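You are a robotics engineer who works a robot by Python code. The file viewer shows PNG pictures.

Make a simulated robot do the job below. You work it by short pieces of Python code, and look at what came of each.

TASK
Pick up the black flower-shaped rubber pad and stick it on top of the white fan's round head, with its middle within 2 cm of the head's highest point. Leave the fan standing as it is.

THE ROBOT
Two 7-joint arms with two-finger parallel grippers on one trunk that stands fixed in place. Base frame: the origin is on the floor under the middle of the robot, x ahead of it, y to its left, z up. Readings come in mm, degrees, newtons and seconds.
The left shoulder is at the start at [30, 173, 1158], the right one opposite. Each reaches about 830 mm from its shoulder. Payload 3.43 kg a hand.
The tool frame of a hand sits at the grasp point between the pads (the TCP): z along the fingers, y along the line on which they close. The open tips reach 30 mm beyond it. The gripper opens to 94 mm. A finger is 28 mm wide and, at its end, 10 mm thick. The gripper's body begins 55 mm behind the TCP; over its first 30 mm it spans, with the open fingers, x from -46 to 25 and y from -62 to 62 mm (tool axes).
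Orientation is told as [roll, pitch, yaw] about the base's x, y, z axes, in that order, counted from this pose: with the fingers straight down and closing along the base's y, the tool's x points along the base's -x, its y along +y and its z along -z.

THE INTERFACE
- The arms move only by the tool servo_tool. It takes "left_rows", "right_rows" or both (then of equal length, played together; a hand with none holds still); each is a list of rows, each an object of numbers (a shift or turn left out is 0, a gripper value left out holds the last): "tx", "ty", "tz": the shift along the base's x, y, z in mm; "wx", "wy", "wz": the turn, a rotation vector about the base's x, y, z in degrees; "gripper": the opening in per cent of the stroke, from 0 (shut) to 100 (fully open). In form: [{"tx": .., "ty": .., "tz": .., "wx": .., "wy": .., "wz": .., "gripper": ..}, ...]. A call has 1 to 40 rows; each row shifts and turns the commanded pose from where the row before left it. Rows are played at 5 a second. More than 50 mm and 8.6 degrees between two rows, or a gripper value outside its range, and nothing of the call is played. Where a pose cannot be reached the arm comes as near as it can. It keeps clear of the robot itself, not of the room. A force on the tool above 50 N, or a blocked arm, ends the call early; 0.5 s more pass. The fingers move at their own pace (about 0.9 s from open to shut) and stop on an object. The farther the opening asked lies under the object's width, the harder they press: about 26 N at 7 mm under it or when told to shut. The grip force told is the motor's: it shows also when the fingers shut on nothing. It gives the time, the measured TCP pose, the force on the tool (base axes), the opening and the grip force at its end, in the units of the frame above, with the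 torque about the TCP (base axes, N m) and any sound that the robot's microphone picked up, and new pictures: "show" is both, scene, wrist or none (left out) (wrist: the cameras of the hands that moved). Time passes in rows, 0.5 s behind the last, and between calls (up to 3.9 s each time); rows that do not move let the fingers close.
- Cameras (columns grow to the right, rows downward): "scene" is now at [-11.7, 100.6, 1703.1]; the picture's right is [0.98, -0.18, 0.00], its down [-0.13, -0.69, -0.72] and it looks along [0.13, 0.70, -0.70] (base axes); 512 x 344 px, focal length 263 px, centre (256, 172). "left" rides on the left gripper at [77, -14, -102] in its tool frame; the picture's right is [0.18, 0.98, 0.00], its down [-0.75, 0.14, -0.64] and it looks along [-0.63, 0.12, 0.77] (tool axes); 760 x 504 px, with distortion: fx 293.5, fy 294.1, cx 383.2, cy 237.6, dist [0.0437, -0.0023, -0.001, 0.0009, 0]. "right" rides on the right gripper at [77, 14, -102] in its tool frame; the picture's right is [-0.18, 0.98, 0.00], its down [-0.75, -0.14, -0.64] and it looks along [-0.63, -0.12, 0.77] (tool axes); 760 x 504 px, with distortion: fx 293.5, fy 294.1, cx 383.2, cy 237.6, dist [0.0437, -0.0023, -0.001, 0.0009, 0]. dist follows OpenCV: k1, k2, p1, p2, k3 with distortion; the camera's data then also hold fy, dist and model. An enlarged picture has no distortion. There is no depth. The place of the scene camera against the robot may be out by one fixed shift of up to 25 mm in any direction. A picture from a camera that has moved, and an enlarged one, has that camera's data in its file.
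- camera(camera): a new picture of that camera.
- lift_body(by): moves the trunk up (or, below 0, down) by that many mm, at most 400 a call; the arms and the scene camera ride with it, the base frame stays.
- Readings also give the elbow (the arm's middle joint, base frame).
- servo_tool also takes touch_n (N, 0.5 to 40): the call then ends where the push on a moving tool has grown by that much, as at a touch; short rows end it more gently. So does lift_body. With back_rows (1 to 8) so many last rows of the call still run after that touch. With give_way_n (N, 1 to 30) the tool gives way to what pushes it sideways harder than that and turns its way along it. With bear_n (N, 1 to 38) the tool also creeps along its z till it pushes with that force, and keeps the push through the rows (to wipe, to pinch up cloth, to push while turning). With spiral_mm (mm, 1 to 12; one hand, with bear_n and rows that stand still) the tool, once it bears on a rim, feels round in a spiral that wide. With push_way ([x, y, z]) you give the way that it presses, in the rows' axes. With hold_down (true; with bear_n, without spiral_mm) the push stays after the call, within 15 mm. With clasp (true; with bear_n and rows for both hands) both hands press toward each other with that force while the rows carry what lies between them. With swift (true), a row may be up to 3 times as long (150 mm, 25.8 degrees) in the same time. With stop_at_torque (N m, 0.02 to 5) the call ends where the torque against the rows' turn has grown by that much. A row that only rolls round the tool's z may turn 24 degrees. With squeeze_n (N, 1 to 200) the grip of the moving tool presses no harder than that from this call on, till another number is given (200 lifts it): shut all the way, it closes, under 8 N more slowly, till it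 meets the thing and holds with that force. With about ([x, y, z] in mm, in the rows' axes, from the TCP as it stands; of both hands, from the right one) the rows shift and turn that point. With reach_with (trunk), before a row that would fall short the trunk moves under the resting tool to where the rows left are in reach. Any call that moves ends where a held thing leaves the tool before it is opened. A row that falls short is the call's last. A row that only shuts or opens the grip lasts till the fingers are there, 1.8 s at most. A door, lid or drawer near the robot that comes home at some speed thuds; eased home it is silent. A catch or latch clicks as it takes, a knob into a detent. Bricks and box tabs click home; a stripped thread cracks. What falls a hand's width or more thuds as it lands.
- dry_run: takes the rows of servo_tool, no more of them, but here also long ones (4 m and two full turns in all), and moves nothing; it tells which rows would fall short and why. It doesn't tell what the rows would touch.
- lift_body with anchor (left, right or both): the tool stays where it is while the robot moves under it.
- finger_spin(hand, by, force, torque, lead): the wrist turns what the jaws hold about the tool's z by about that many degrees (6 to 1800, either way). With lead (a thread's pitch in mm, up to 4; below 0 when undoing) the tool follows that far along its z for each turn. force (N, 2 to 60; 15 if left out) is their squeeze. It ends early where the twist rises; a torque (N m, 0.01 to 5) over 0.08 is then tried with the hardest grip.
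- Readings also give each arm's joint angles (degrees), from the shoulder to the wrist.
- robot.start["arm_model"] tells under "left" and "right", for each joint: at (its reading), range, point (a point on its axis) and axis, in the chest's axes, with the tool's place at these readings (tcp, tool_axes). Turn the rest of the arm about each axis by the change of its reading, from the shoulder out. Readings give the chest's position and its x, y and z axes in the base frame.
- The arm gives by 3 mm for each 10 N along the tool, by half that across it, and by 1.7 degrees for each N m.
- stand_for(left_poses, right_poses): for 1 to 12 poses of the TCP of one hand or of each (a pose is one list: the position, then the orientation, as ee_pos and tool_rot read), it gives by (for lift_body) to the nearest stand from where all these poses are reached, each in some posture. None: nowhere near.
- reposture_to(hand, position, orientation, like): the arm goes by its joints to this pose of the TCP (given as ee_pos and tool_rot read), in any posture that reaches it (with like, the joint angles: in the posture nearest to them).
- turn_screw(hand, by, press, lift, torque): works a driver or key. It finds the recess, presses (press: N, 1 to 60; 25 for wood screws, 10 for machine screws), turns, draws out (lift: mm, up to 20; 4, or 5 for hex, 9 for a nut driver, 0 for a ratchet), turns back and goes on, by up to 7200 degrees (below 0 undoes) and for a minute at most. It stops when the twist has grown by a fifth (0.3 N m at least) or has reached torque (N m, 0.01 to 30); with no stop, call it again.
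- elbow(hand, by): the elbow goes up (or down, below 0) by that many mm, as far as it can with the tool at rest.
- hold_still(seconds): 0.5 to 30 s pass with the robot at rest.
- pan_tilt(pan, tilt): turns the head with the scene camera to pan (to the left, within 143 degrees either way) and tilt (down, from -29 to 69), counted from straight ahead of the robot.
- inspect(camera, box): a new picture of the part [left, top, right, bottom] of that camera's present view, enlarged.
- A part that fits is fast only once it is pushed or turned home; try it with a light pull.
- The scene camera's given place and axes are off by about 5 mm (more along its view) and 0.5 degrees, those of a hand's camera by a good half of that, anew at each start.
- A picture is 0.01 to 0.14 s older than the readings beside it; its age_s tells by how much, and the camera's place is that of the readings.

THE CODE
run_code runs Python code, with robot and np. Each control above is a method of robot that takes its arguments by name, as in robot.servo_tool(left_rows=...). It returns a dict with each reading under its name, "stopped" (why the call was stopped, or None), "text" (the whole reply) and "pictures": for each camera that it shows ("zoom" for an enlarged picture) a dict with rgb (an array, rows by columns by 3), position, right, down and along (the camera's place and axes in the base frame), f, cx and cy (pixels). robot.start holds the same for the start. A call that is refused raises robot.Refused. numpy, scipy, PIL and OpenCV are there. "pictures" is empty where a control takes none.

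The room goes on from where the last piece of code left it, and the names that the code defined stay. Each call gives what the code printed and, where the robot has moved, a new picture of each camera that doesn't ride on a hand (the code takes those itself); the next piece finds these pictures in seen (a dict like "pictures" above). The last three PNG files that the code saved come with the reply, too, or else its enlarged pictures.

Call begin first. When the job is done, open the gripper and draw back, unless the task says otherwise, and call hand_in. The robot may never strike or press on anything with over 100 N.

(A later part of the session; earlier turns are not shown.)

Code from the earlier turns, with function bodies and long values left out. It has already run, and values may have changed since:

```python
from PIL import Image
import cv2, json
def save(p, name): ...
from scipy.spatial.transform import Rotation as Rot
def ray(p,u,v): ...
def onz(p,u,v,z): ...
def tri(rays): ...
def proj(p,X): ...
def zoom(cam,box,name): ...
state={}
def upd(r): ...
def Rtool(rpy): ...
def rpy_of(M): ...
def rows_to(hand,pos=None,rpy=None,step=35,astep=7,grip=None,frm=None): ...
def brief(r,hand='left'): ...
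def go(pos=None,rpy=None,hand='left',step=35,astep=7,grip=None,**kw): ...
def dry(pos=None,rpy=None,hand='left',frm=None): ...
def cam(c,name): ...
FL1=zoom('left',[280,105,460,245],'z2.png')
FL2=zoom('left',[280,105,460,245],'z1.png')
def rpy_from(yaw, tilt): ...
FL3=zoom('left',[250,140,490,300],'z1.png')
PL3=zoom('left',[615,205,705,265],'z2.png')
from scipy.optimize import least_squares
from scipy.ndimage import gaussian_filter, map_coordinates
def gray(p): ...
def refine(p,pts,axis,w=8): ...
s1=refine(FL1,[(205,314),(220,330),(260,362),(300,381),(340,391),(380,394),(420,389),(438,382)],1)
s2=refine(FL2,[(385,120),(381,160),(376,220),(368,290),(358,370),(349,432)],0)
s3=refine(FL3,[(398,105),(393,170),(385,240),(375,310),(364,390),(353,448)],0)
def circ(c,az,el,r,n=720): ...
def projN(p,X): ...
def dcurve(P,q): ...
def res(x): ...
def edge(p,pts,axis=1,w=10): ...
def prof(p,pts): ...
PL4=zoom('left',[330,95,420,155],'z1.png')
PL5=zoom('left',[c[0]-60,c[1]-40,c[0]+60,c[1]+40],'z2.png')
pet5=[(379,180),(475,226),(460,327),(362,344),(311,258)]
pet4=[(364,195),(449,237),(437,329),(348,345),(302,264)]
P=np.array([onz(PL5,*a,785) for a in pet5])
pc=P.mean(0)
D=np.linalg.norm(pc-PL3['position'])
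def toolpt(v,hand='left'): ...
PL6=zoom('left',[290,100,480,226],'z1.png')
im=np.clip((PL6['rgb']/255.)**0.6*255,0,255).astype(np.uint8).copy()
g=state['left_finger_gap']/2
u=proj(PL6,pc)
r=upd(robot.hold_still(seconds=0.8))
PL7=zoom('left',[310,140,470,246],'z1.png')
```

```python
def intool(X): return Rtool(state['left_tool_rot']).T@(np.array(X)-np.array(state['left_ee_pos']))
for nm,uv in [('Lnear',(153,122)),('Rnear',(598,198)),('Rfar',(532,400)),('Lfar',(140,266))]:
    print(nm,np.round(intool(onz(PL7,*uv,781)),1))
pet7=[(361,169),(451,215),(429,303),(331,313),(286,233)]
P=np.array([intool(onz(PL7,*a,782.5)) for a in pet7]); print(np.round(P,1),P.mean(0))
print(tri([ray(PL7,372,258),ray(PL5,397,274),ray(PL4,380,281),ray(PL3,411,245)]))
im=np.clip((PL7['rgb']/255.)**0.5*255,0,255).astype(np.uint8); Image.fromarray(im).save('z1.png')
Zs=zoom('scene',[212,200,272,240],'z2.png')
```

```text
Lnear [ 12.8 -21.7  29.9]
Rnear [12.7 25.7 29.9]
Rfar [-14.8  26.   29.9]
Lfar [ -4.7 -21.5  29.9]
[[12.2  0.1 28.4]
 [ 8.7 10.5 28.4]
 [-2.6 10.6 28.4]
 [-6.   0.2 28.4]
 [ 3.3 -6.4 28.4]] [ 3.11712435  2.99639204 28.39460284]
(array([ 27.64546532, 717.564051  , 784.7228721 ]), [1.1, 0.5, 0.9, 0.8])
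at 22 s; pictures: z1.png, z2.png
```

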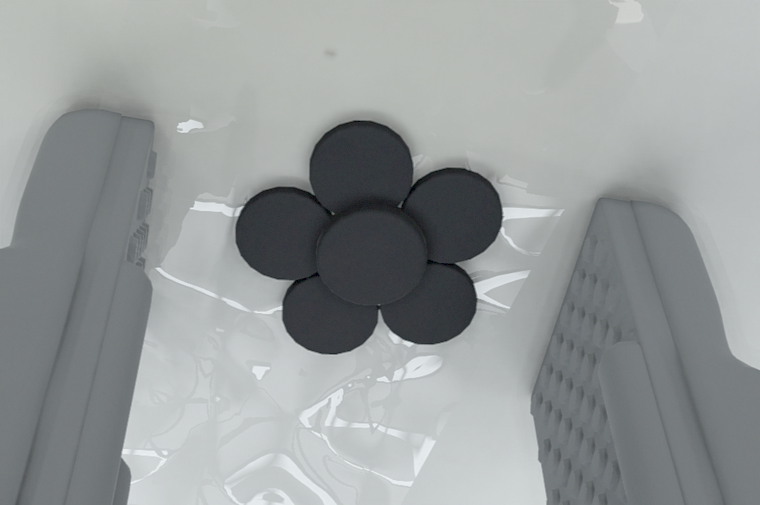

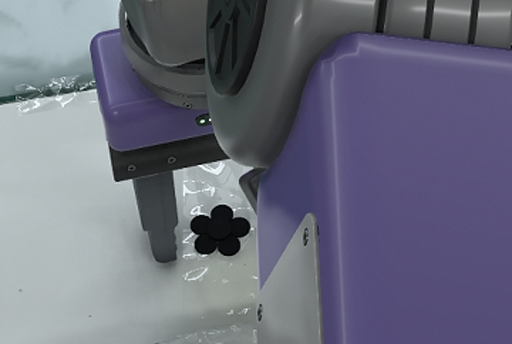

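```python
d=Rtool(state['left_tool_rot'])@np.array([4.0,0,0])
r=upd(robot.servo_tool(left_rows=[{'tz':2.0},{'tx':float(d[0]),'ty':float(d[1]),'gripper':38},{},{}])); brief(r)
r=upd(robot.servo_tool(left_rows=[{}]*8,bear_n=2.5)); brief(r)
PL8=zoom('left',[310,140,470,246],'z1.png')
```

```text
t 22.5 stopped None {'ee_pos': [32.3, 712.7, 813.4], 'tool_rot': [0.0, -0.1, 93.4], 'wrist_force': [0.9, 0.9, 0.9], 'mean force': [-0.79, 0.03, -0.19], 'wrist_torque': [-0.01, 0.02, -0.01], 'finger_gap': 35.4, 'grip_force': 0.1, 'joint angles': [78.5, 54.4, -21.9, 66.6, 25.7, 42.8, -11.3], 'elbow': [74.8, 492.7, 1213.8]}
t 24.3 stopped None {'ee_pos': [31.5, 714.0, 810.2], 'tool_rot': [0.0, 0.0, 93.4], 'wrist_force': [-0.1, 0.4, 3.4], 'mean force': [0.2, -0.26, 2.02], 'wrist_torque': [-0.05, 0.02, 0.0], 'finger_gap': 35.4, 'grip_force': 0.1, 'joint angles': [78.5, 54.8, -21.9, 66.2, 25.7, 42.9, -11.2], 'elbow': [71.9, 487.4, 1209.6]}
at 24 s; pictures: scene, z1.png
```

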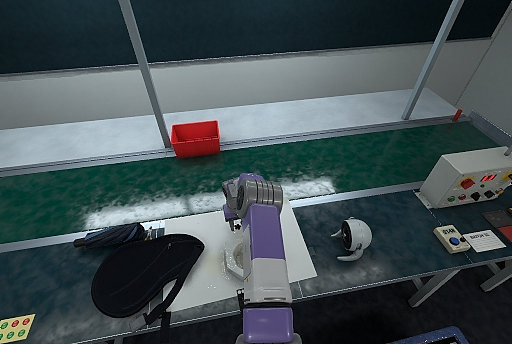

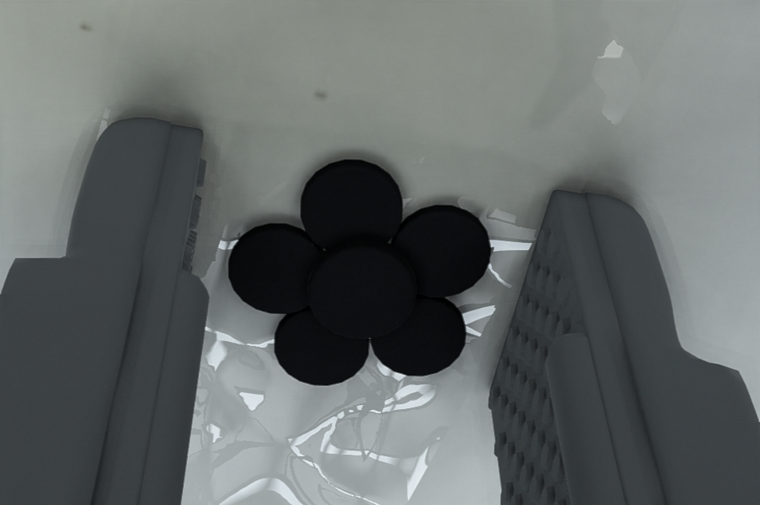

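```python
r=upd(robot.servo_tool(left_rows=[{'gripper':0}]+[{}]*9,squeeze_n=10)); brief(r)
PL9=zoom('left',[310,140,470,246],'z1.png')
```

```text
t 27.1 stopped None {'ee_pos': [31.5, 714.1, 810.2], 'tool_rot': [0.0, 0.0, 93.4], 'wrist_force': [-0.9, 0.6, 2.8], 'mean force': [-0.22, 0.18, 2.64], 'wrist_torque': [-0.06, -0.01, 0.0], 'finger_gap': 27.4, 'grip_force': 9.0, 'joint angles': [78.6, 54.8, -21.9, 66.2, 25.7, 42.9, -11.2], 'elbow': [71.9, 487.4, 1209.6]}
at 27 s; pictures: scene, z1.png
```

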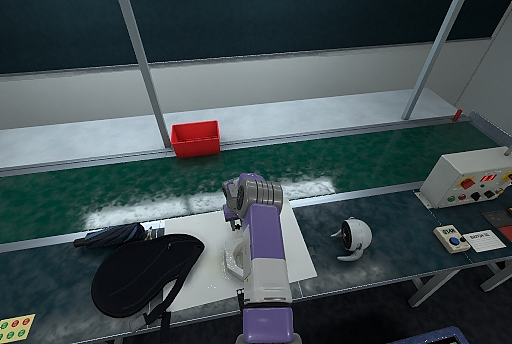

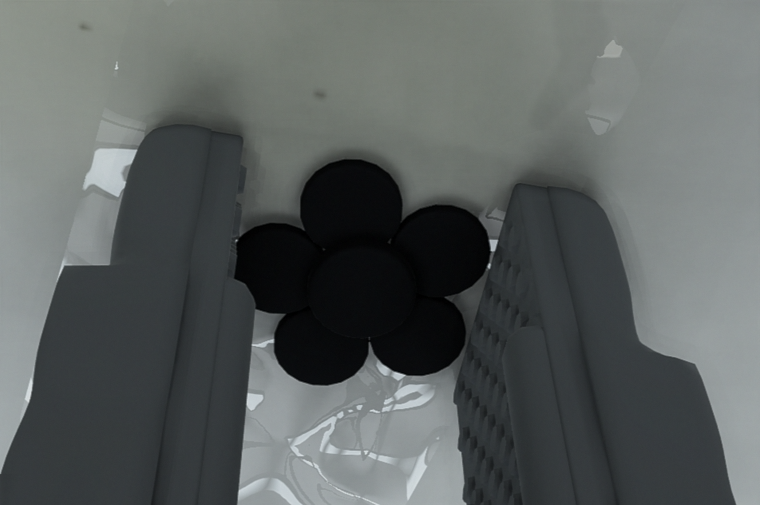

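```python
r=upd(robot.servo_tool(left_rows=[{'tz':1.0}]*5+[{'tz':3.0}]*5+[{},{}])); brief(r); print(r['text'][-300:])
PL10=zoom('left',[310,140,470,246],'z1.png')
Zs=zoom('scene',[212,200,272,240],'z2.png')
```

```text
t 29.6 stopped None {'ee_pos': [30.5, 714.1, 827.6], 'tool_rot': [0.0, 0.0, 93.4], 'wrist_force': [0.1, -0.5, -0.7], 'mean force': [0.14, 0.01, -0.4], 'wrist_torque': [0.03, 0.0, 0.01], 'finger_gap': 27.7, 'grip_force': 0.0, 'joint angles': [78.0, 52.2, -22.4, 67.9, 25.2, 43.9, -11.1], 'elbow': [75.7, 488.4, 1227.2]}
 90.3, -13.7, 62.1, 42.4]
right_elbow: [212.3, -106.7, 1422.2]
left joints allow a turn about the tool's z of: [200.0, -200.0]
trunk travel left (down, up): [-275.0, 135.0]
chest position: [0.4, 0.4, 1157.4]
chest axes: [[1.0, 0.0, 0.0], [0.0, 1.0, 0.0], [0.0, 0.0, 1.0]]
head pan, tilt: [79.7, 44.3]
at 30 s; pictures: scene, z1.png, z2.png
```

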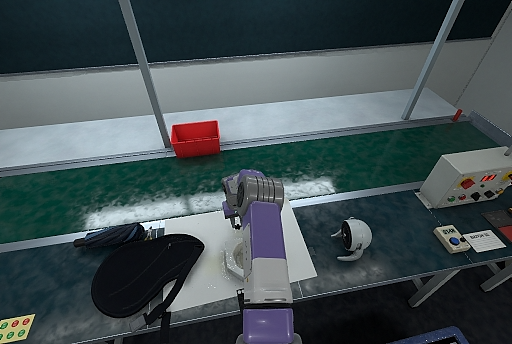

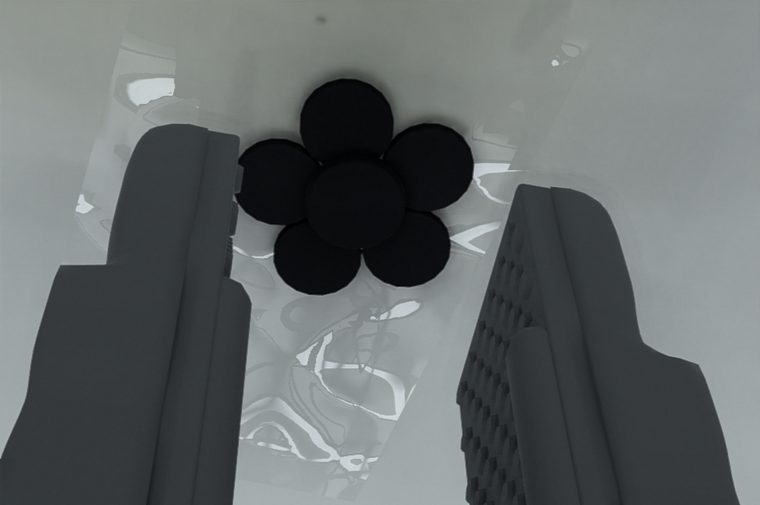

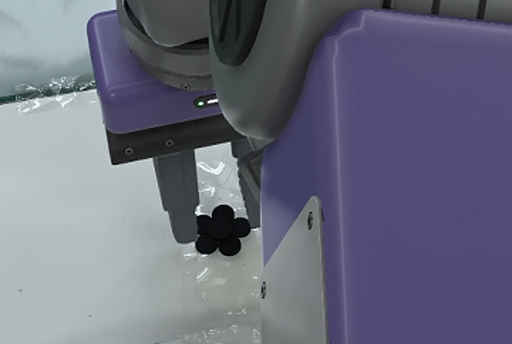

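```python
r=upd(robot.hold_still(seconds=0.8)); brief(r)
r=upd(robot.servo_tool(left_rows=[{'gripper':0}]+[{}]*4)); brief(r); print(r['text'][-200:])
r=upd(robot.servo_tool(left_rows=[{'tz':1},{'tz':-1},{}])); brief(r)
PLa=zoom('left',[310,140,470,246],'z1.png')
r=upd(robot.servo_tool(left_rows=[{'gripper':38}]+[{}]*2)); brief(r)
```

```text
t 31.7 stopped None {'ee_pos': [30.5, 714.1, 827.5], 'tool_rot': [0.0, 0.0, 93.4], 'wrist_force': [-0.5, 0.0, 0.5], 'mean force': [-0.01, 0.49, 0.23], 'wrist_torque': [0.01, 0.01, 0.0], 'finger_gap': 0.0, 'grip_force': 20.8, 'joint angles': [78.1, 52.2, -22.4, 67.8, 25.2, 43.9, -11.1], 'elbow': [75.7, 488.4, 1227.2]}
t 32.3 stopped stopped in row 2 (left hand): the held thing left the tool; the commanded pose is now the measured one {'ee_pos': [30.5, 714.1, 827.5], 'tool_rot': [0.0, 0.0, 93.4], 'wrist_force': [0.4, -1.3, 0.5], 'mean force': [0.54, -0.15, -0.36], 'wrist_torque': [0.02, -0.01, 0.01], 'finger_gap': 0.0, 'grip_force': 20.5, 'joint angles': [78.0, 52.2, -22.4, 67.8, 25.2, 43.9, -11.1], 'elbow': [75.7, 488.4, 1227.2]}
7.4]
chest axes: [[1.0, 0.0, 0.0], [0.0, 1.0, 0.0], [0.0, 0.0, 1.0]]
head pan, tilt: [79.7, 44.3]
stopped in row 2 (left hand): the held thing left the tool; the commanded pose is now the measured one
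t 33.0 stopped None {'ee_pos': [30.5, 714.1, 827.4], 'tool_rot': [0.0, 0.0, 93.4], 'wrist_force': [-0.3, 0.6, 0.0], 'wrist_torque': [0.01, -0.03, -0.02], 'finger_gap': 0.0, 'grip_force': 21.0, 'joint angles': [78.1, 52.2, -22.4, 67.8, 25.1, 43.9, -11.1], 'elbow': [75.7, 488.4, 1227.2]}
t 34.8 stopped None {'ee_pos': [30.5, 714.1, 827.4], 'tool_rot': [0.0, 0.0, 93.4], 'wrist_force': [0.1, 0.2, 0.7], 'mean force': [0.01, 0.06, 0.2], 'wrist_torque': [0.04, -0.02, 0.01], 'finger_gap': 35.8, 'grip_force': 0.1, 'joint angles': [78.1, 52.2, -22.4, 67.8, 25.1, 43.9, -11.1], 'elbow': [75.7, 488.4, 1227.2]}
at 35 s; pictures: scene, z1.png
```

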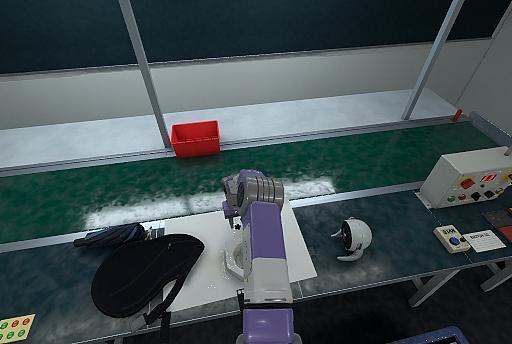

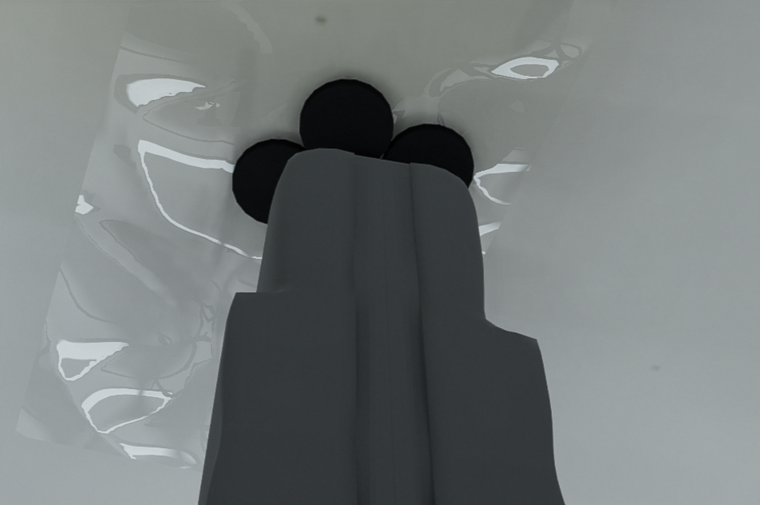

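```python
print(onz(PL9,362,290,784), onz(PL10,355,203,784))
r=upd(robot.servo_tool(left_rows=[{'tz':-4.0}]*3+[{},{}],squeeze_n=200)); brief(r)
r=upd(robot.servo_tool(left_rows=[{}]*10,bear_n=4)); brief(r)
PL8=zoom('left',[310,140,470,246],'z1.png')
```

```text
[ 27.76340855 717.5932119  784.        ] [ 28.27285239 716.99521939 784.        ]
t 35.9 stopped None {'ee_pos': [30.2, 713.7, 816.6], 'tool_rot': [0.0, 0.0, 93.4], 'wrist_force': [0.7, 0.4, 0.0], 'mean force': [0.07, 0.42, -0.24], 'wrist_torque': [0.02, -0.02, -0.01], 'finger_gap': 35.8, 'grip_force': 0.0, 'joint angles': [78.4, 53.8, -22.0, 67.0, 25.4, 43.1, -11.2], 'elbow': [71.9, 489.4, 1216.3]}
t 38.1 stopped None {'ee_pos': [31.0, 714.2, 811.0], 'tool_rot': [0.0, 0.0, 93.4], 'wrist_force': [0.5, -1.7, 4.6], 'mean force': [0.08, -0.54, 2.36], 'wrist_torque': [-0.09, 0.03, -0.01], 'finger_gap': 35.8, 'grip_force': 0.2, 'joint angles': [78.6, 54.8, -21.8, 66.2, 25.5, 43.0, -11.1], 'elbow': [72.2, 493.7, 1211.4]}
at 38 s; pictures: scene, z1.png
```

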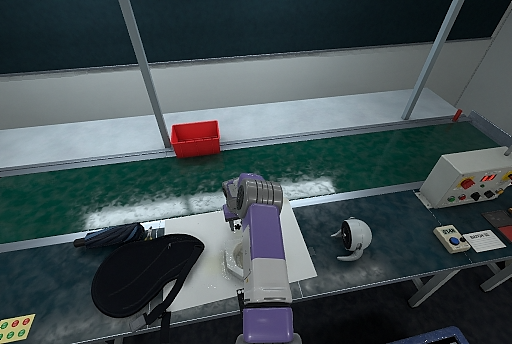

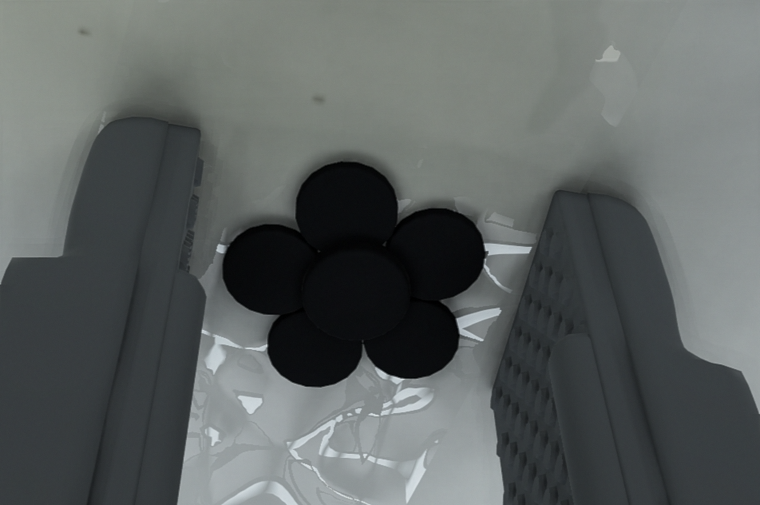

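```python
r=upd(robot.servo_tool(left_rows=[{'gripper':g} for g in (33,30,27,24,21,20)]+[{}]*5)); brief(r)
PL9=zoom('left',[310,140,470,246],'z1.png')
```

```text
t 40.8 stopped None {'ee_pos': [30.9, 714.6, 811.0], 'tool_rot': [0.0, -0.1, 93.5], 'wrist_force': [0.3, -1.7, 4.0], 'mean force': [0.17, -0.54, 4.21], 'wrist_torque': [-0.07, 0.03, 0.02], 'finger_gap': 27.0, 'grip_force': 25.5, 'joint angles': [78.7, 54.9, -21.8, 65.9, 25.5, 43.2, -11.0], 'elbow': [72.7, 490.1, 1211.8]}
at 41 s; pictures: scene, z1.png
```

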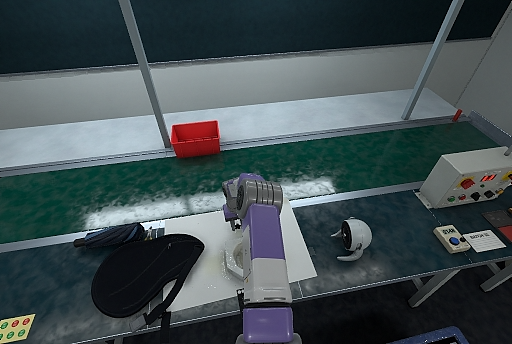

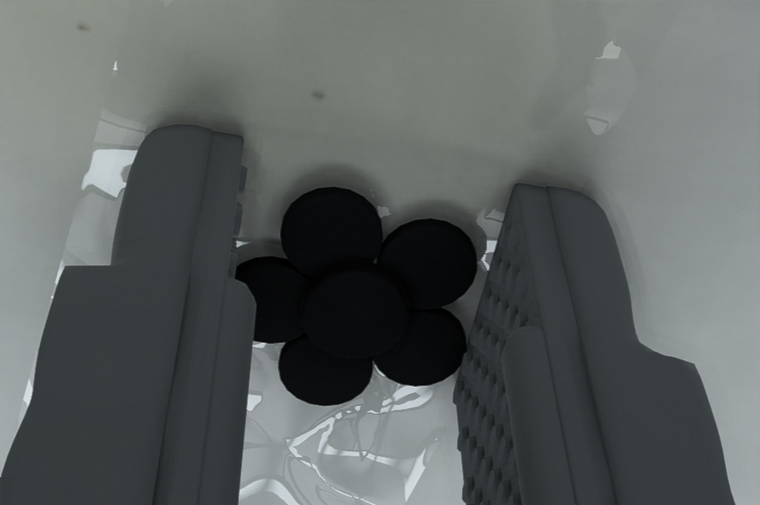

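```python
r=upd(robot.servo_tool(left_rows=[{'tz':1.0}]*5+[{},{}])); brief(r)
r=upd(robot.servo_tool(left_rows=[{'tz':2.0}]*5+[{},{}])); brief(r)
PL10=zoom('left',[310,140,470,246],'z1.png')
im=np.clip((PL10['rgb']/255.)**0.5*255,0,255).astype(np.uint8); Image.fromarray(im).save('z1.png')
Zs=zoom('scene',[212,200,272,240],'z2.png')
```

```text
t 42.3 stopped None {'ee_pos': [29.8, 713.4, 813.9], 'tool_rot': [0.0, -0.1, 93.4], 'wrist_force': [-0.4, 0.6, 0.0], 'mean force': [-0.04, 0.0, 0.02], 'wrist_torque': [0.0, -0.01, 0.0], 'finger_gap': 27.0, 'grip_force': 25.7, 'joint angles': [78.5, 54.2, -21.9, 66.6, 25.5, 43.1, -11.1], 'elbow': [73.3, 490.2, 1213.3]}
t 43.8 stopped None {'ee_pos': [30.5, 714.8, 824.2], 'tool_rot': [0.0, -0.1, 93.5], 'wrist_force': [0.3, 1.3, 0.6], 'mean force': [-0.29, 0.36, -0.07], 'wrist_torque': [0.02, 0.03, 0.0], 'finger_gap': 27.0, 'grip_force': 25.7, 'joint angles': [78.3, 52.9, -22.1, 67.4, 25.2, 43.7, -11.0], 'elbow': [71.1, 487.5, 1220.6]}
at 44 s; pictures: scene, z1.png, z2.png
```

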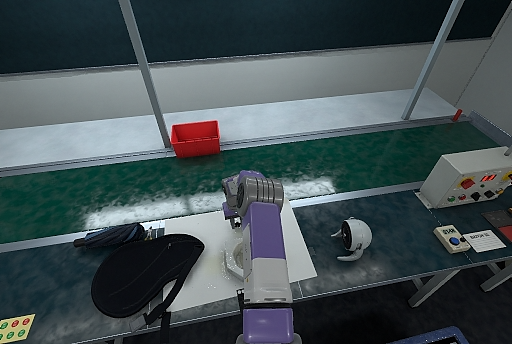

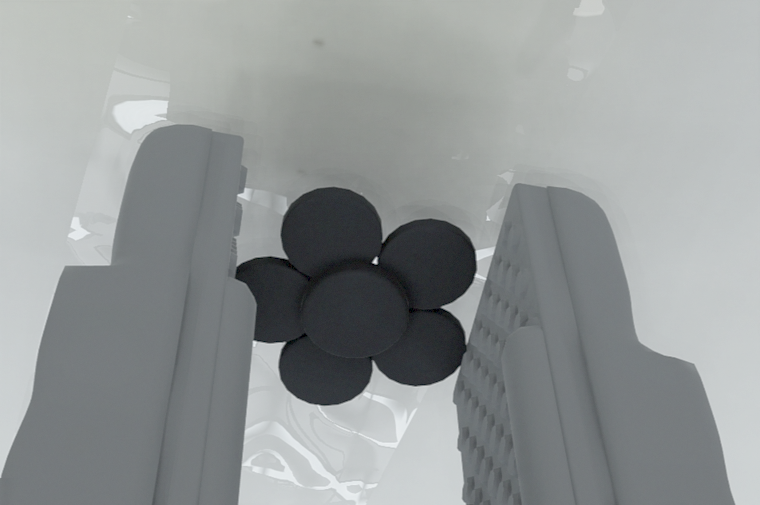

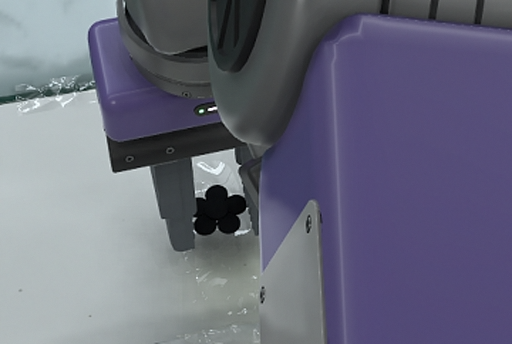

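```python
pose10=(np.array(state['left_ee_pos']),Rtool(state['left_tool_rot']))
def padcontour(p,thr,roi):
    g=gaussian_filter(gray(p),0.7)
    m=(g<thr).astype(np.uint8)
    n,lab=cv2.connectedComponents(m); k=lab[roi[1],roi[0]]
    cs,_=cv2.findContours((lab==k).astype(np.uint8),cv2.RETR_EXTERNAL,cv2.CHAIN_APPROX_NONE)
    return max(cs,key=len)[:,0,:].astype(float)
print(gray(PL10)[314,355],gray(PL10)[300,200],gray(PL10)[300,500],gray(PL10)[150,380], gray(PL8)[290,355],gray(PL8)[120,380])
def sil_dist(p,pts,c,Rm,rp,dp,th):
    # signed distance (mm, in pad plane) of the rays to the union of petals swept over thickness
    out=[]
    O=np.array(p['position']); D=np.array(p['along'])+np.outer((pts[:,0]-p['cx'])/p['f'],p['right'])+np.outer((pts[:,1]-p['cy'])/p['f'],p['down'])
    o=Rm.T@(O-c); D=D@Rm
    cen=np.array([[dp*np.cos(a),dp*np.sin(a)] for a in np.arange(5)*2*np.pi/5])
    best=np.full(len(pts),1e9)
    for z in np.linspace(0,th,4):
        Q=o[:2]+D[:,:2]*((z-o[2])/D[:,2])[:,None]
        best=np.minimum(best,(np.linalg.norm(Q[:,None]-cen[None],axis=2)-rp).min(1))
    return best
c8=padcontour(PL8,40,(355,290)); print(len(c8))
f8=least_squares(lambda x: sil_dist(PL8,c8,np.array([x[0],x[1],781]),Rot.from_euler('z',x[2],degrees=True).as_matrix(),x[3],x[4],1.3),[28,717,3,5.3,9.3],loss='soft_l1',f_scale=0.1); print(f8.x,np.abs(f8.fun).mean())
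c10=padcontour(PL10,28,(355,314)); c10=c10[(c10[:,0]>258)&~((c10[:,0]>455)&(c10[:,1]>320))]; print(len(c10))
for t0 in (-15,0,15):
    f10=least_squares(lambda x: sil_dist(PL10,c10,x[:3],Rot.from_euler('zxy',x[3:6],degrees=True).as_matrix(),f8.x[3],f8.x[4],1.3),[28,717,797,10,t0,0],loss='soft_l1',f_scale=0.1)
    Rm=Rot.from_euler('zxy',f10.x[3:6],degrees=True).as_matrix()
    print(np.round(f10.x,1),np.abs(f10.fun).mean(),'tool',np.round(pose10[1].T@(f10.x[:3]-pose10[0]),1),np.round(pose10[1].T@Rm[:,2],3))
go([30,714,900],step=15)
go([30,690,1000],step=25)
```

```text
11.0 56.333333333333336 45.333333333333336 80.66666666666667 13.333333333333334 124.0
826
[ 27.79191724 718.93129905   2.26537165   5.35450663   9.40467925] 0.03869097991358595
652
[ 2.780e+01  7.210e+02  7.919e+02  1.140e+01 -2.000e+00 -7.000e-01] 0.04471949226410743 tool [-6.3  2.3 32.3] [-0.038  0.009 -0.999]
[ 2.780e+01  7.210e+02  7.919e+02  1.140e+01 -2.000e+00 -7.000e-01] 0.044719492232708 tool [-6.3  2.3 32.3] [-0.038  0.009 -0.999]
[ 2.780e+01  7.210e+02  7.919e+02  1.140e+01 -2.000e+00 -7.000e-01] 0.0447194934952183 tool [-6.3  2.3 32.3] [-0.038  0.009 -0.999]
t 45.4 stopped None {'ee_pos': [29.4, 714.1, 899.2], 'tool_rot': [0.0, -0.1, 93.5], 'wrist_force': [0.5, -0.3, 0.5], 'wrist_torque': [-0.01, 0.01, -0.02], 'finger_gap': 27.0, 'grip_force': 25.5, 'joint angles': [76.1, 43.0, -24.3, 72.4, 22.7, 48.6, -10.3], 'elbow': [73.2, 471.8, 1276.3]}
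t 46.9 stopped None {'ee_pos': [29.3, 690.0, 1000.9], 'tool_rot': [0.0, -0.1, 93.5], 'wrist_force': [-0.8, -0.6, 0.2], 'wrist_torque': [0.0, 0.04, -0.02], 'finger_gap': 27.0, 'grip_force': 25.5, 'joint angles': [71.0, 28.1, -28.0, 81.0, 17.5, 54.4, -8.2], 'elbow': [73.4, 432.8, 1349.2]}
at 47 s; pictures: scene
```

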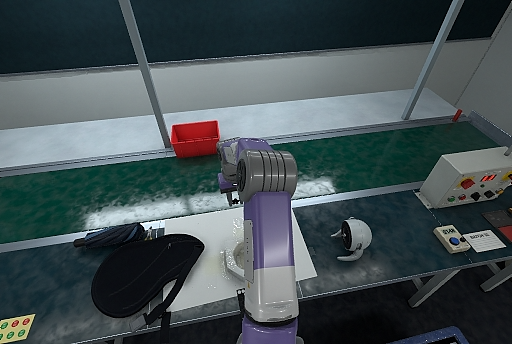

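```python
qr=rpy_from(85,45)
dry([400,200,1020],qr,hand='right')
dry([400,480,1070],[0,0,85])
go([200,570,1070],[0,0,88],step=25)
go([400,480,1070],[0,0,85],step=25)
```

```text
every row is in reach
every row is in reach
t 49.1 stopped None {'ee_pos': [201.3, 569.0, 1069.1], 'tool_rot': [0.0, 0.0, 88.2], 'wrist_force': [0.3, -0.5, -0.2], 'wrist_torque': [0.0, 0.03, 0.01], 'finger_gap': 27.0, 'grip_force': 25.9, 'joint angles': [37.7, 9.3, -28.1, 101.6, -5.1, 52.1, 25.8], 'elbow': [85.3, 342.3, 1430.8]}
t 51.3 stopped None {'ee_pos': [398.1, 478.6, 1069.2], 'tool_rot': [0.1, -0.1, 84.5], 'wrist_force': [-0.3, 0.1, 0.1], 'wrist_torque': [0.01, -0.01, 0.03], 'finger_gap': 27.0, 'grip_force': 25.4, 'joint angles': [18.6, 23.1, -20.6, 88.3, -9.5, 58.2, 51.9], 'elbow': [178.0, 329.5, 1402.2]}
at 51 s; pictures: scene
```

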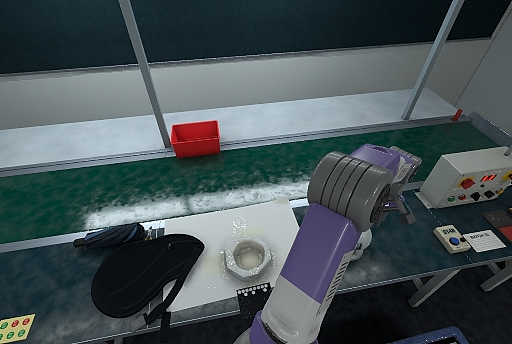

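```python
go([400,240,1010],qr,hand='right',step=25)
R1=cam('right','r1.png')
c=proj(R1,toolpt([0,0,25])); print(c, R1['position'])
PR1=zoom('right',[c[0]-63,c[1]-42,c[0]+63,c[1]+42],'z1.png')
```

```text
t 54.6 stopped None {'ee_pos': [398.4, 239.7, 1008.4], 'tool_rot': [0.2, -45.0, 84.9], 'wrist_force': [-1.3, 0.1, -0.3], 'wrist_torque': [0.01, 0.01, 0.0], 'finger_gap': 93.8, 'grip_force': 0.0, 'joint angles': [-11.6, 59.6, 31.5, 101.8, -37.6, 9.9, -23.9], 'elbow': [316.9, -146.2, 1312.1]}
[431.72276806 275.75931821] [ 374.8  113.9 1025.5]
at 55 s; pictures: scene, r1.png, z1.png
```

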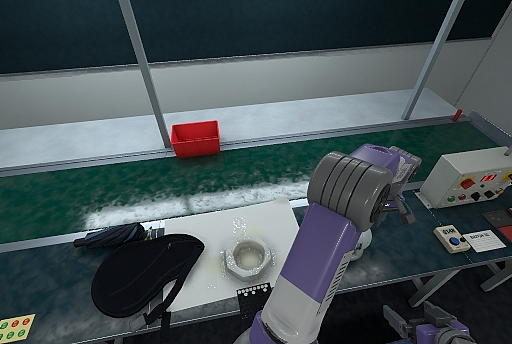

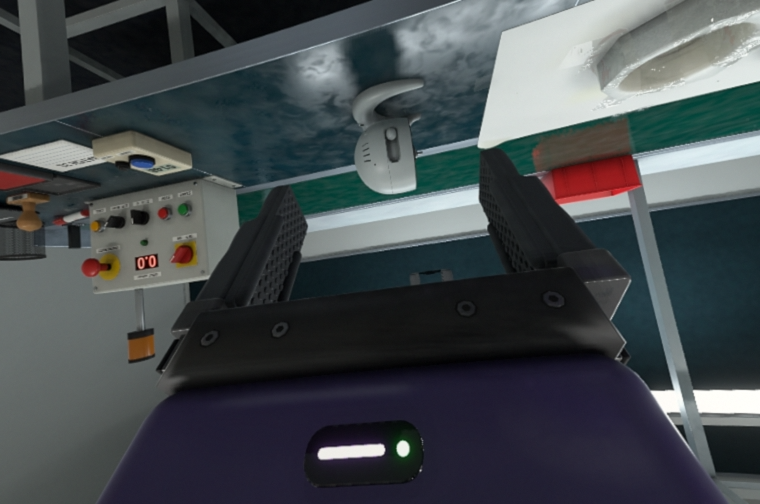

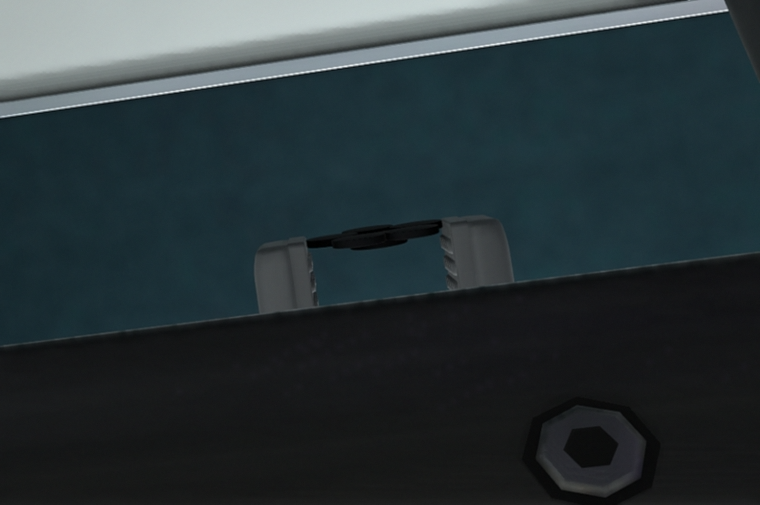

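```python
dry([434,549,1020],[0,0,-8]); dry([434,549,945],[0,0,-8])
go([434,549,1040],[0,0,-8],step=20,astep=6)
go([434,549,1000],[0,0,-8],step=15)
L11=cam('left','l.png')
FL11=zoom('left',[280,70,520,230],'z1.png')
FR2=zoom('right',[330,115,480,245],'z2.png')
```

```text
every row is in reach
every row is in reach
t 58.2 stopped None {'ee_pos': [436.6, 550.7, 1041.8], 'tool_rot': [-0.1, 0.1, -7.8], 'wrist_force': [-0.2, 1.0, 0.4], 'wrist_torque': [-0.03, 0.0, -0.04], 'finger_gap': 27.0, 'grip_force': 25.7, 'joint angles': [37.5, 36.9, -1.8, 64.4, -15.7, 66.8, -41.8], 'elbow': [205.7, 382.0, 1331.5]}
t 59.2 stopped None {'ee_pos': [433.5, 548.0, 999.3], 'tool_rot': [0.3, -0.1, -8.1], 'wrist_force': [-0.5, -0.2, 0.5], 'wrist_torque': [0.02, 0.0, -0.01], 'finger_gap': 27.0, 'grip_force': 25.0, 'joint angles': [38.5, 38.9, -2.2, 68.6, -16.1, 60.1, -41.7], 'elbow': [208.3, 387.0, 1322.9]}
at 59 s; pictures: scene, l.png, z1.png, z2.png
```

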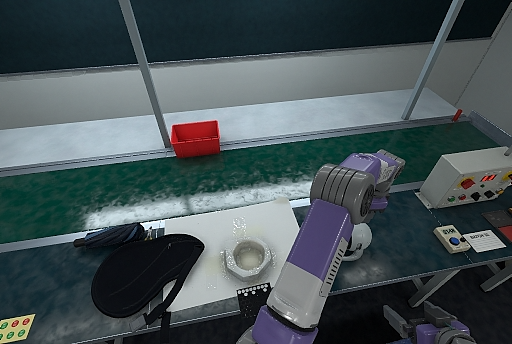

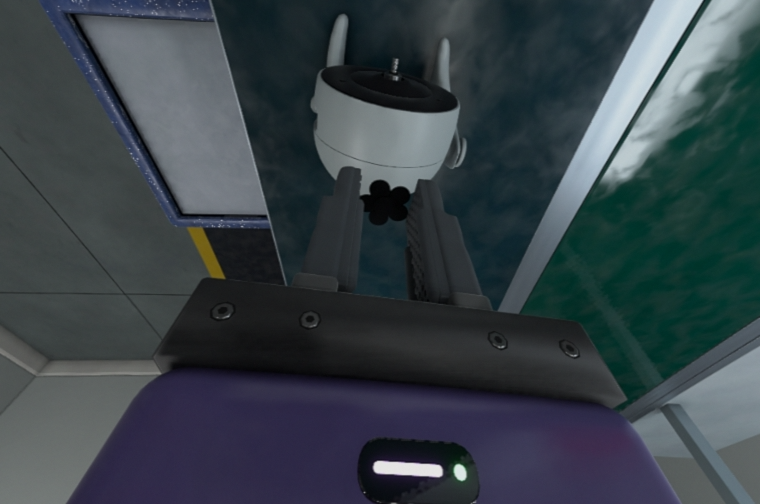

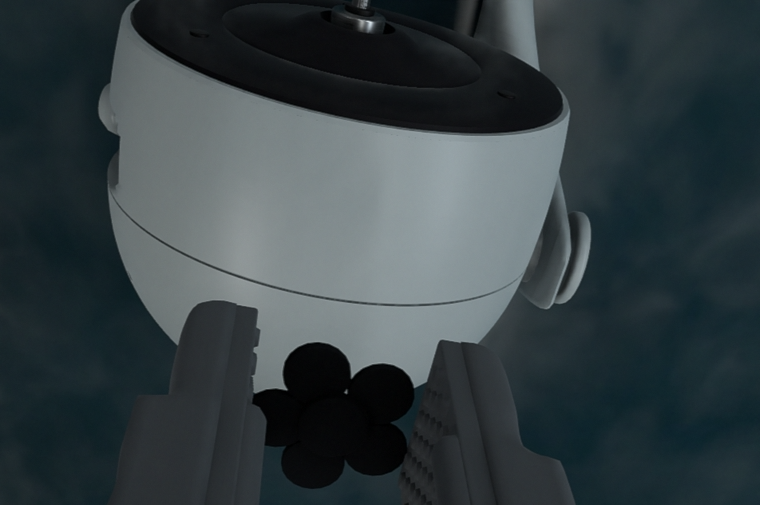

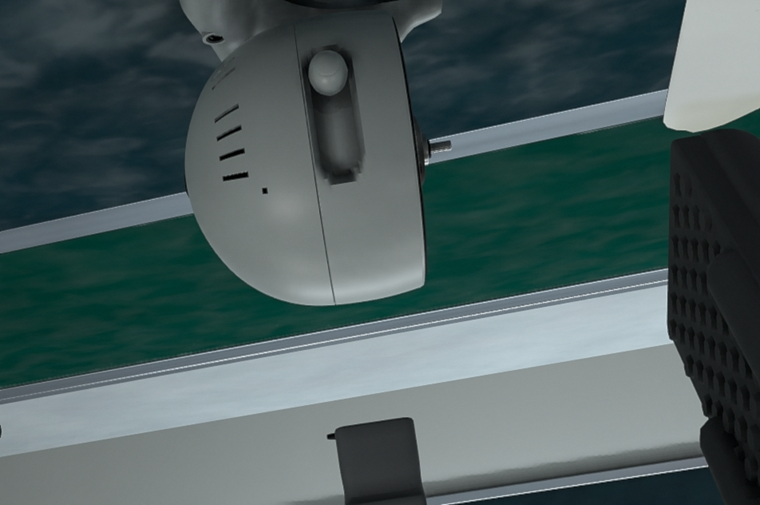

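```python
s11=refine(FL11,[(125,214),(150,235),(190,259),(240,278),(300,293),(360,303),(420,305),(470,299),(505,287)],1,w=6)
s12=refine(FR2,[(297,40),(303,100),(312,160),(321,220),(329,265),(334,295)],0,w=5)
s2=[s2[i] for i in (1,2,3,4,5)]; s3=[s3[i] for i in (0,2,3,4,5)]
def res(x,views):
    C,a=circ(x[:3],x[3],x[4],x[5]); out=[]
    for p,s in views:
        P=projN(p,C); out+=[dcurve(P,np.array(k))*np.linalg.norm(x[:3]-p['position'])/p['f'] for k in s]
    return out
views=[(FL1,s1),(FL2,s2),(FL3,s3),(FL11,s11),(FR2,s12)]
f=least_squares(res,[440,549,868,np.radians(171.7),0,53],args=(views,),loss='soft_l1',f_scale=0.3); print(f.x[:3],np.degrees(f.x[3:5]),f.x[5],np.round(f.fun,1))
Cc=f.x[:3]; _,ax=circ(Cc,f.x[3],f.x[4],1)
prof(FR2,edge(FR2,[(260,293),(280,301),(300,305),(320,306),(340,304),(360,302),(380,299),(400,294),(415,290)]))
print('sides'); prof(FL11,edge(FL11,[(117,40),(112,75),(110,205),(116,240)],0,6)); prof(FL11,edge(FL11,[(566,140),(557,175)],0,5))
padT=pose10[1].T@(onz(PL10,355,314,pose10[0][2]-27)-pose10[0]); print('pad in tool',padT)
print('pad',toolpt(padT), 'top',Cc+6*ax+[0,0,f.x[5]])
```

```text
[441.12583972 547.25270403 870.01438663] [171.38661556   0.73371782] 53.79499415987388 [1.8 1.8 1.7 1.8 1.3 1.1 0.5 0.2 0.  0.4 0.  0.4 0.8 0.6 0.9 1.2 1.6 1.9
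 0.1 0.5 0.8 0.8 0.7 0.5 0.7 0.6 0.4 2.5 0.5 0.  1.1 0.6 0.2]
(np.float64(260.0), np.float64(291.25)) s -29.0 r 38.24
(np.float64(280.0), np.float64(299.5)) s -21.5 r 42.52
(np.float64(300.0), np.float64(304.25)) s -13.9 r 45.43
(np.float64(320.0), np.float64(305.25)) s -6.0 r 46.88
(np.float64(340.0), np.float64(304.25)) s 1.9 r 47.55
(np.float64(360.0), np.float64(301.25)) s 9.9 r 47.43
(np.float64(380.0), np.float64(298.25)) s 17.9 r 47.32
(np.float64(400.0), np.float64(293.25)) s 26.0 r 46.43
(np.float64(415.0), np.float64(288.25)) s 32.1 r 45.28
sides
(np.float64(116.5), np.float64(40.0)) s 27.4 r 51.00
(np.float64(110.25), np.float64(75.0)) s 20.1 r 52.00
(np.float64(108.25), np.float64(205.0)) s -9.7 r 51.20
(np.float64(115.25), np.float64(240.0)) s -18.7 r 49.15
(np.float64(564.25), np.float64(140.0)) s 28.1 r 52.17
(np.float64(559.5), np.float64(175.0)) s 20.7 r 53.79
pad in tool [-4.76795801  2.05868396 27.00836279]
pad [438.57702562 549.49967263 972.3111494 ] top [435.19399759 548.15122824 923.88621344]
at 59 s; pictures: none, as the robot has not moved
```

```python
r=upd(robot.servo_tool(left_rows=[{'tx':-0.875,'ty':-0.325,'tz':-9.0}]*4+[{},{}])); brief(r)
FRa=zoom('right',[355,170,430,220],'z2.png')
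r=upd(robot.servo_tool(left_rows=[{'tz':-1.0}]*22,touch_n=2.0)); brief(r)
r=upd(robot.hold_still(seconds=0.8)); brief(r)
FL12=zoom('left',[290,130,490,263],'z1.png')
FR3=zoom('right',[355,170,430,220],'z3.png')
print('pad',toolpt(padT))
```

```text
t 60.4 stopped None {'ee_pos': [429.6, 548.4, 963.5], 'tool_rot': [0.3, -0.1, -8.1], 'wrist_force': [-0.3, 0.9, -0.1], 'mean force': [-0.17, -0.1, -0.84], 'wrist_torque': [-0.02, 0.02, 0.01], 'finger_gap': 27.0, 'grip_force': 25.8, 'joint angles': [39.5, 41.6, -2.6, 70.6, -16.2, 55.2, -41.6], 'elbow': [218.3, 390.8, 1307.9]}
t 64.8 stopped stopped in row 19 (left hand): the force on the tool changed by as much as was asked; the commanded pose now lies on the row's line, as far along as the tool got {'ee_pos': [430.2, 547.8, 947.4], 'tool_rot': [0.3, -0.1, -8.1], 'wrist_force': [0.0, -1.6, -0.1], 'wrist_torque': [-0.05, 0.03, 0.03], 'finger_gap': 27.0, 'grip_force': 25.1, 'joint angles': [39.8, 43.3, -2.7, 70.5, -16.3, 53.6, -41.5], 'elbow': [217.3, 395.5, 1303.6]}
t 65.6 stopped None {'ee_pos': [430.4, 547.8, 947.3], 'tool_rot': [0.3, -0.1, -8.1], 'wrist_force': [-0.3, 0.1, -0.3], 'mean force': [0.21, -0.09, -0.15], 'wrist_torque': [0.03, 0.0, 0.01], 'finger_gap': 27.0, 'grip_force': 25.8, 'joint angles': [39.8, 43.3, -2.7, 70.5, -16.3, 53.6, -41.5], 'elbow': [217.3, 395.5, 1303.6]}
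pad [435.47702562 549.29967263 920.3111494 ]
at 66 s; pictures: scene, z2.png, z1.png, z3.png
```

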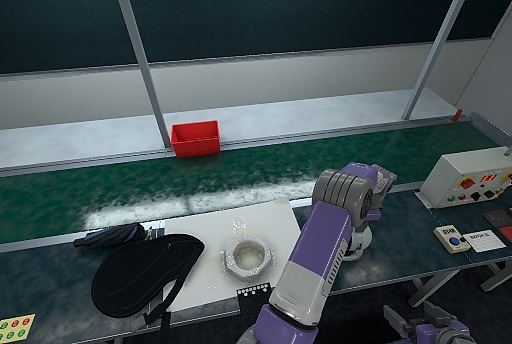

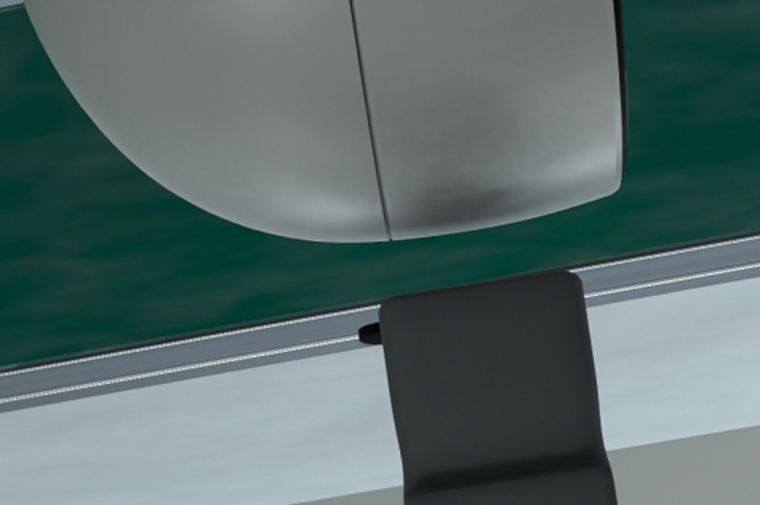

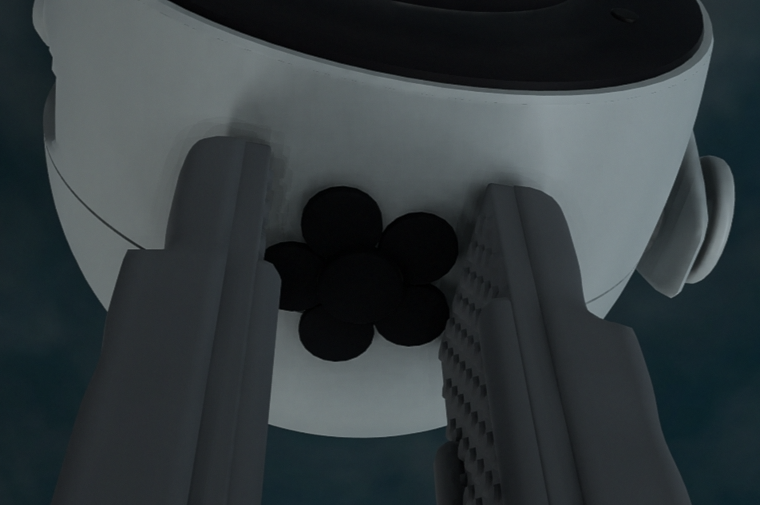

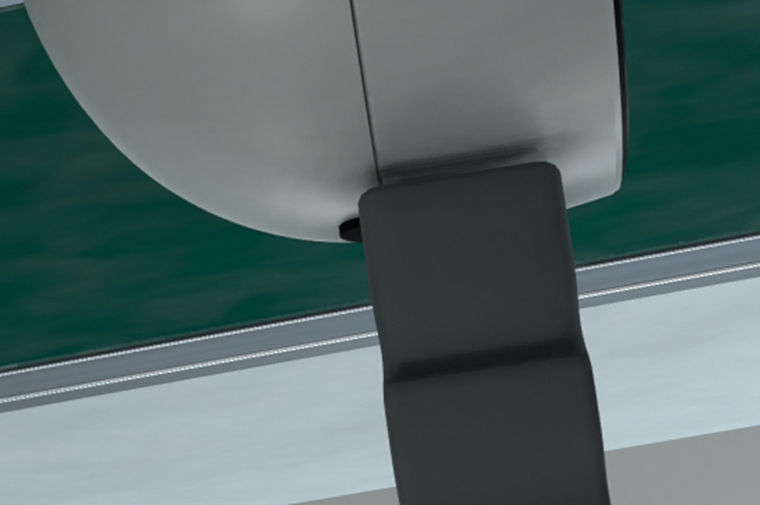

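```python
r=upd(robot.servo_tool(left_rows=[{}]*18,bear_n=6)); brief(r); print(r['text'][-250:])
FL13=zoom('left',[290,130,490,263],'z1.png')
FR4=zoom('right',[355,170,430,220],'z3.png')
```

```text
t 69.3 stopped None {'ee_pos': [430.3, 547.8, 947.2], 'tool_rot': [0.4, -0.2, -8.1], 'wrist_force': [-0.9, 0.6, 6.1], 'mean force': [-0.78, -0.39, 5.81], 'wrist_torque': [-0.04, -0.01, -0.02], 'finger_gap': 27.0, 'grip_force': 25.6, 'joint angles': [39.9, 43.3, -2.7, 70.5, -16.2, 53.4, -41.5], 'elbow': [220.1, 397.1, 1296.9]}
t joints allow a turn about the tool's z of: [150.0, -250.0]
trunk travel left (down, up): [-275.0, 135.0]
chest position: [-0.0, -0.1, 1157.4]
chest axes: [[1.0, 0.0, 0.0004], [0.0, 1.0, 0.0005], [-0.0004, -0.0005, 1.0]]
head pan, tilt: [79.7, 44.3]
at 69 s; pictures: scene, z1.png, z3.png
```

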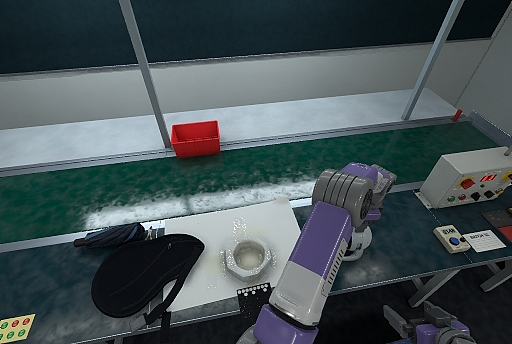

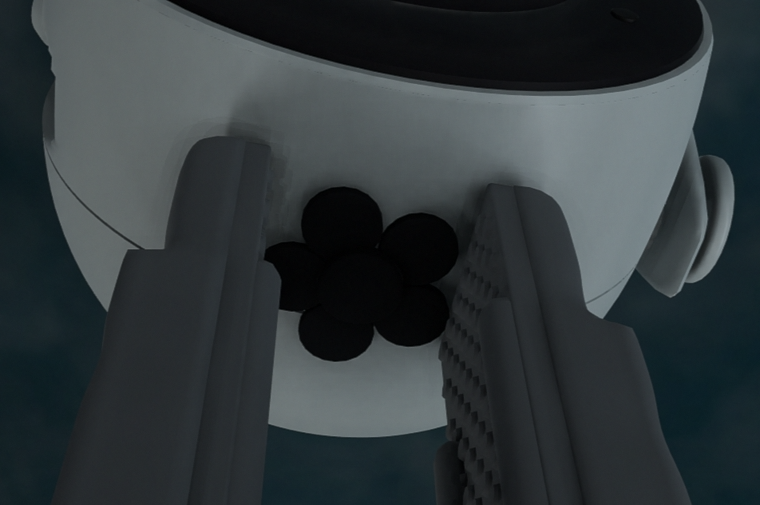

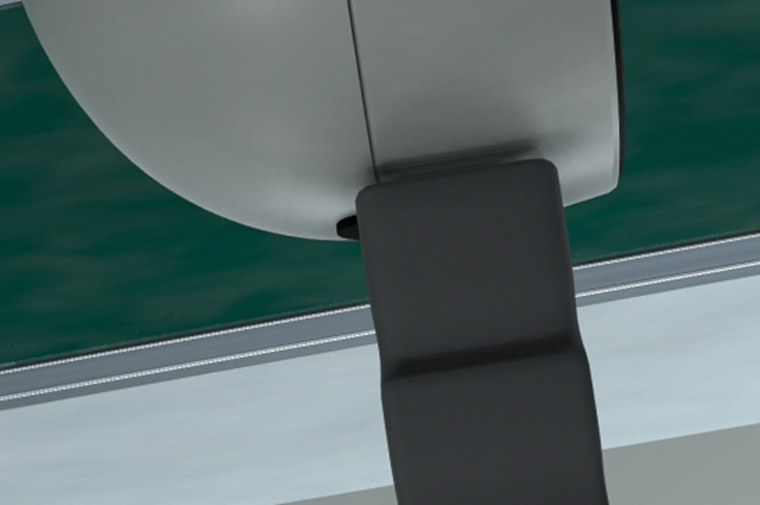

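```python
r=upd(robot.servo_tool(left_rows=[{'tz':0.6},{'tz':0.6},{},{},{}])); brief(r)
r=upd(robot.servo_tool(left_rows=[{'gripper':42},{},{},{}])); brief(r)
FL14=zoom('left',[290,130,490,263],'z2.png')
r=upd(robot.servo_tool(left_rows=[{'tz':2.0}]*3+[{'tz':5.0}]*4+[{},{}])); brief(r)
FL15=zoom('left',[290,100,490,233],'z1.png')
FR5=zoom('right',[355,170,430,220],'z3.png')
```

```text
t 70.4 stopped None {'ee_pos': [430.3, 547.8, 947.2], 'tool_rot': [0.3, -0.2, -8.1], 'wrist_force': [-0.9, 0.4, 3.2], 'mean force': [-0.3, -0.17, 3.86], 'wrist_torque': [-0.01, -0.02, 0.03], 'finger_gap': 27.0, 'grip_force': 25.4, 'joint angles': [39.9, 43.3, -2.7, 70.5, -16.2, 53.5, -41.5], 'elbow': [218.7, 395.5, 1298.2]}
t 71.8 stopped None {'ee_pos': [429.9, 547.1, 945.6], 'tool_rot': [0.3, -0.2, -8.1], 'wrist_force': [0.2, 0.4, 0.8], 'mean force': [0.05, -0.26, 0.74], 'wrist_torque': [-0.03, -0.02, -0.03], 'finger_gap': 39.0, 'grip_force': 0.0, 'joint angles': [39.9, 43.4, -2.8, 70.6, -16.2, 53.2, -41.5], 'elbow': [219.0, 394.7, 1302.1]}
t 73.7 stopped None {'ee_pos': [430.7, 547.8, 972.7], 'tool_rot': [0.3, -0.2, -8.1], 'wrist_force': [-0.7, -0.3, -0.9], 'mean force': [0.08, -0.29, 0.25], 'wrist_torque': [-0.01, -0.01, 0.02], 'finger_gap': 39.0, 'grip_force': 0.1, 'joint angles': [39.2, 40.8, -2.6, 70.5, -16.0, 56.0, -41.6], 'elbow': [214.3, 391.7, 1310.2]}
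at 74 s; pictures: scene, z2.png, z1.png, z3.png
```

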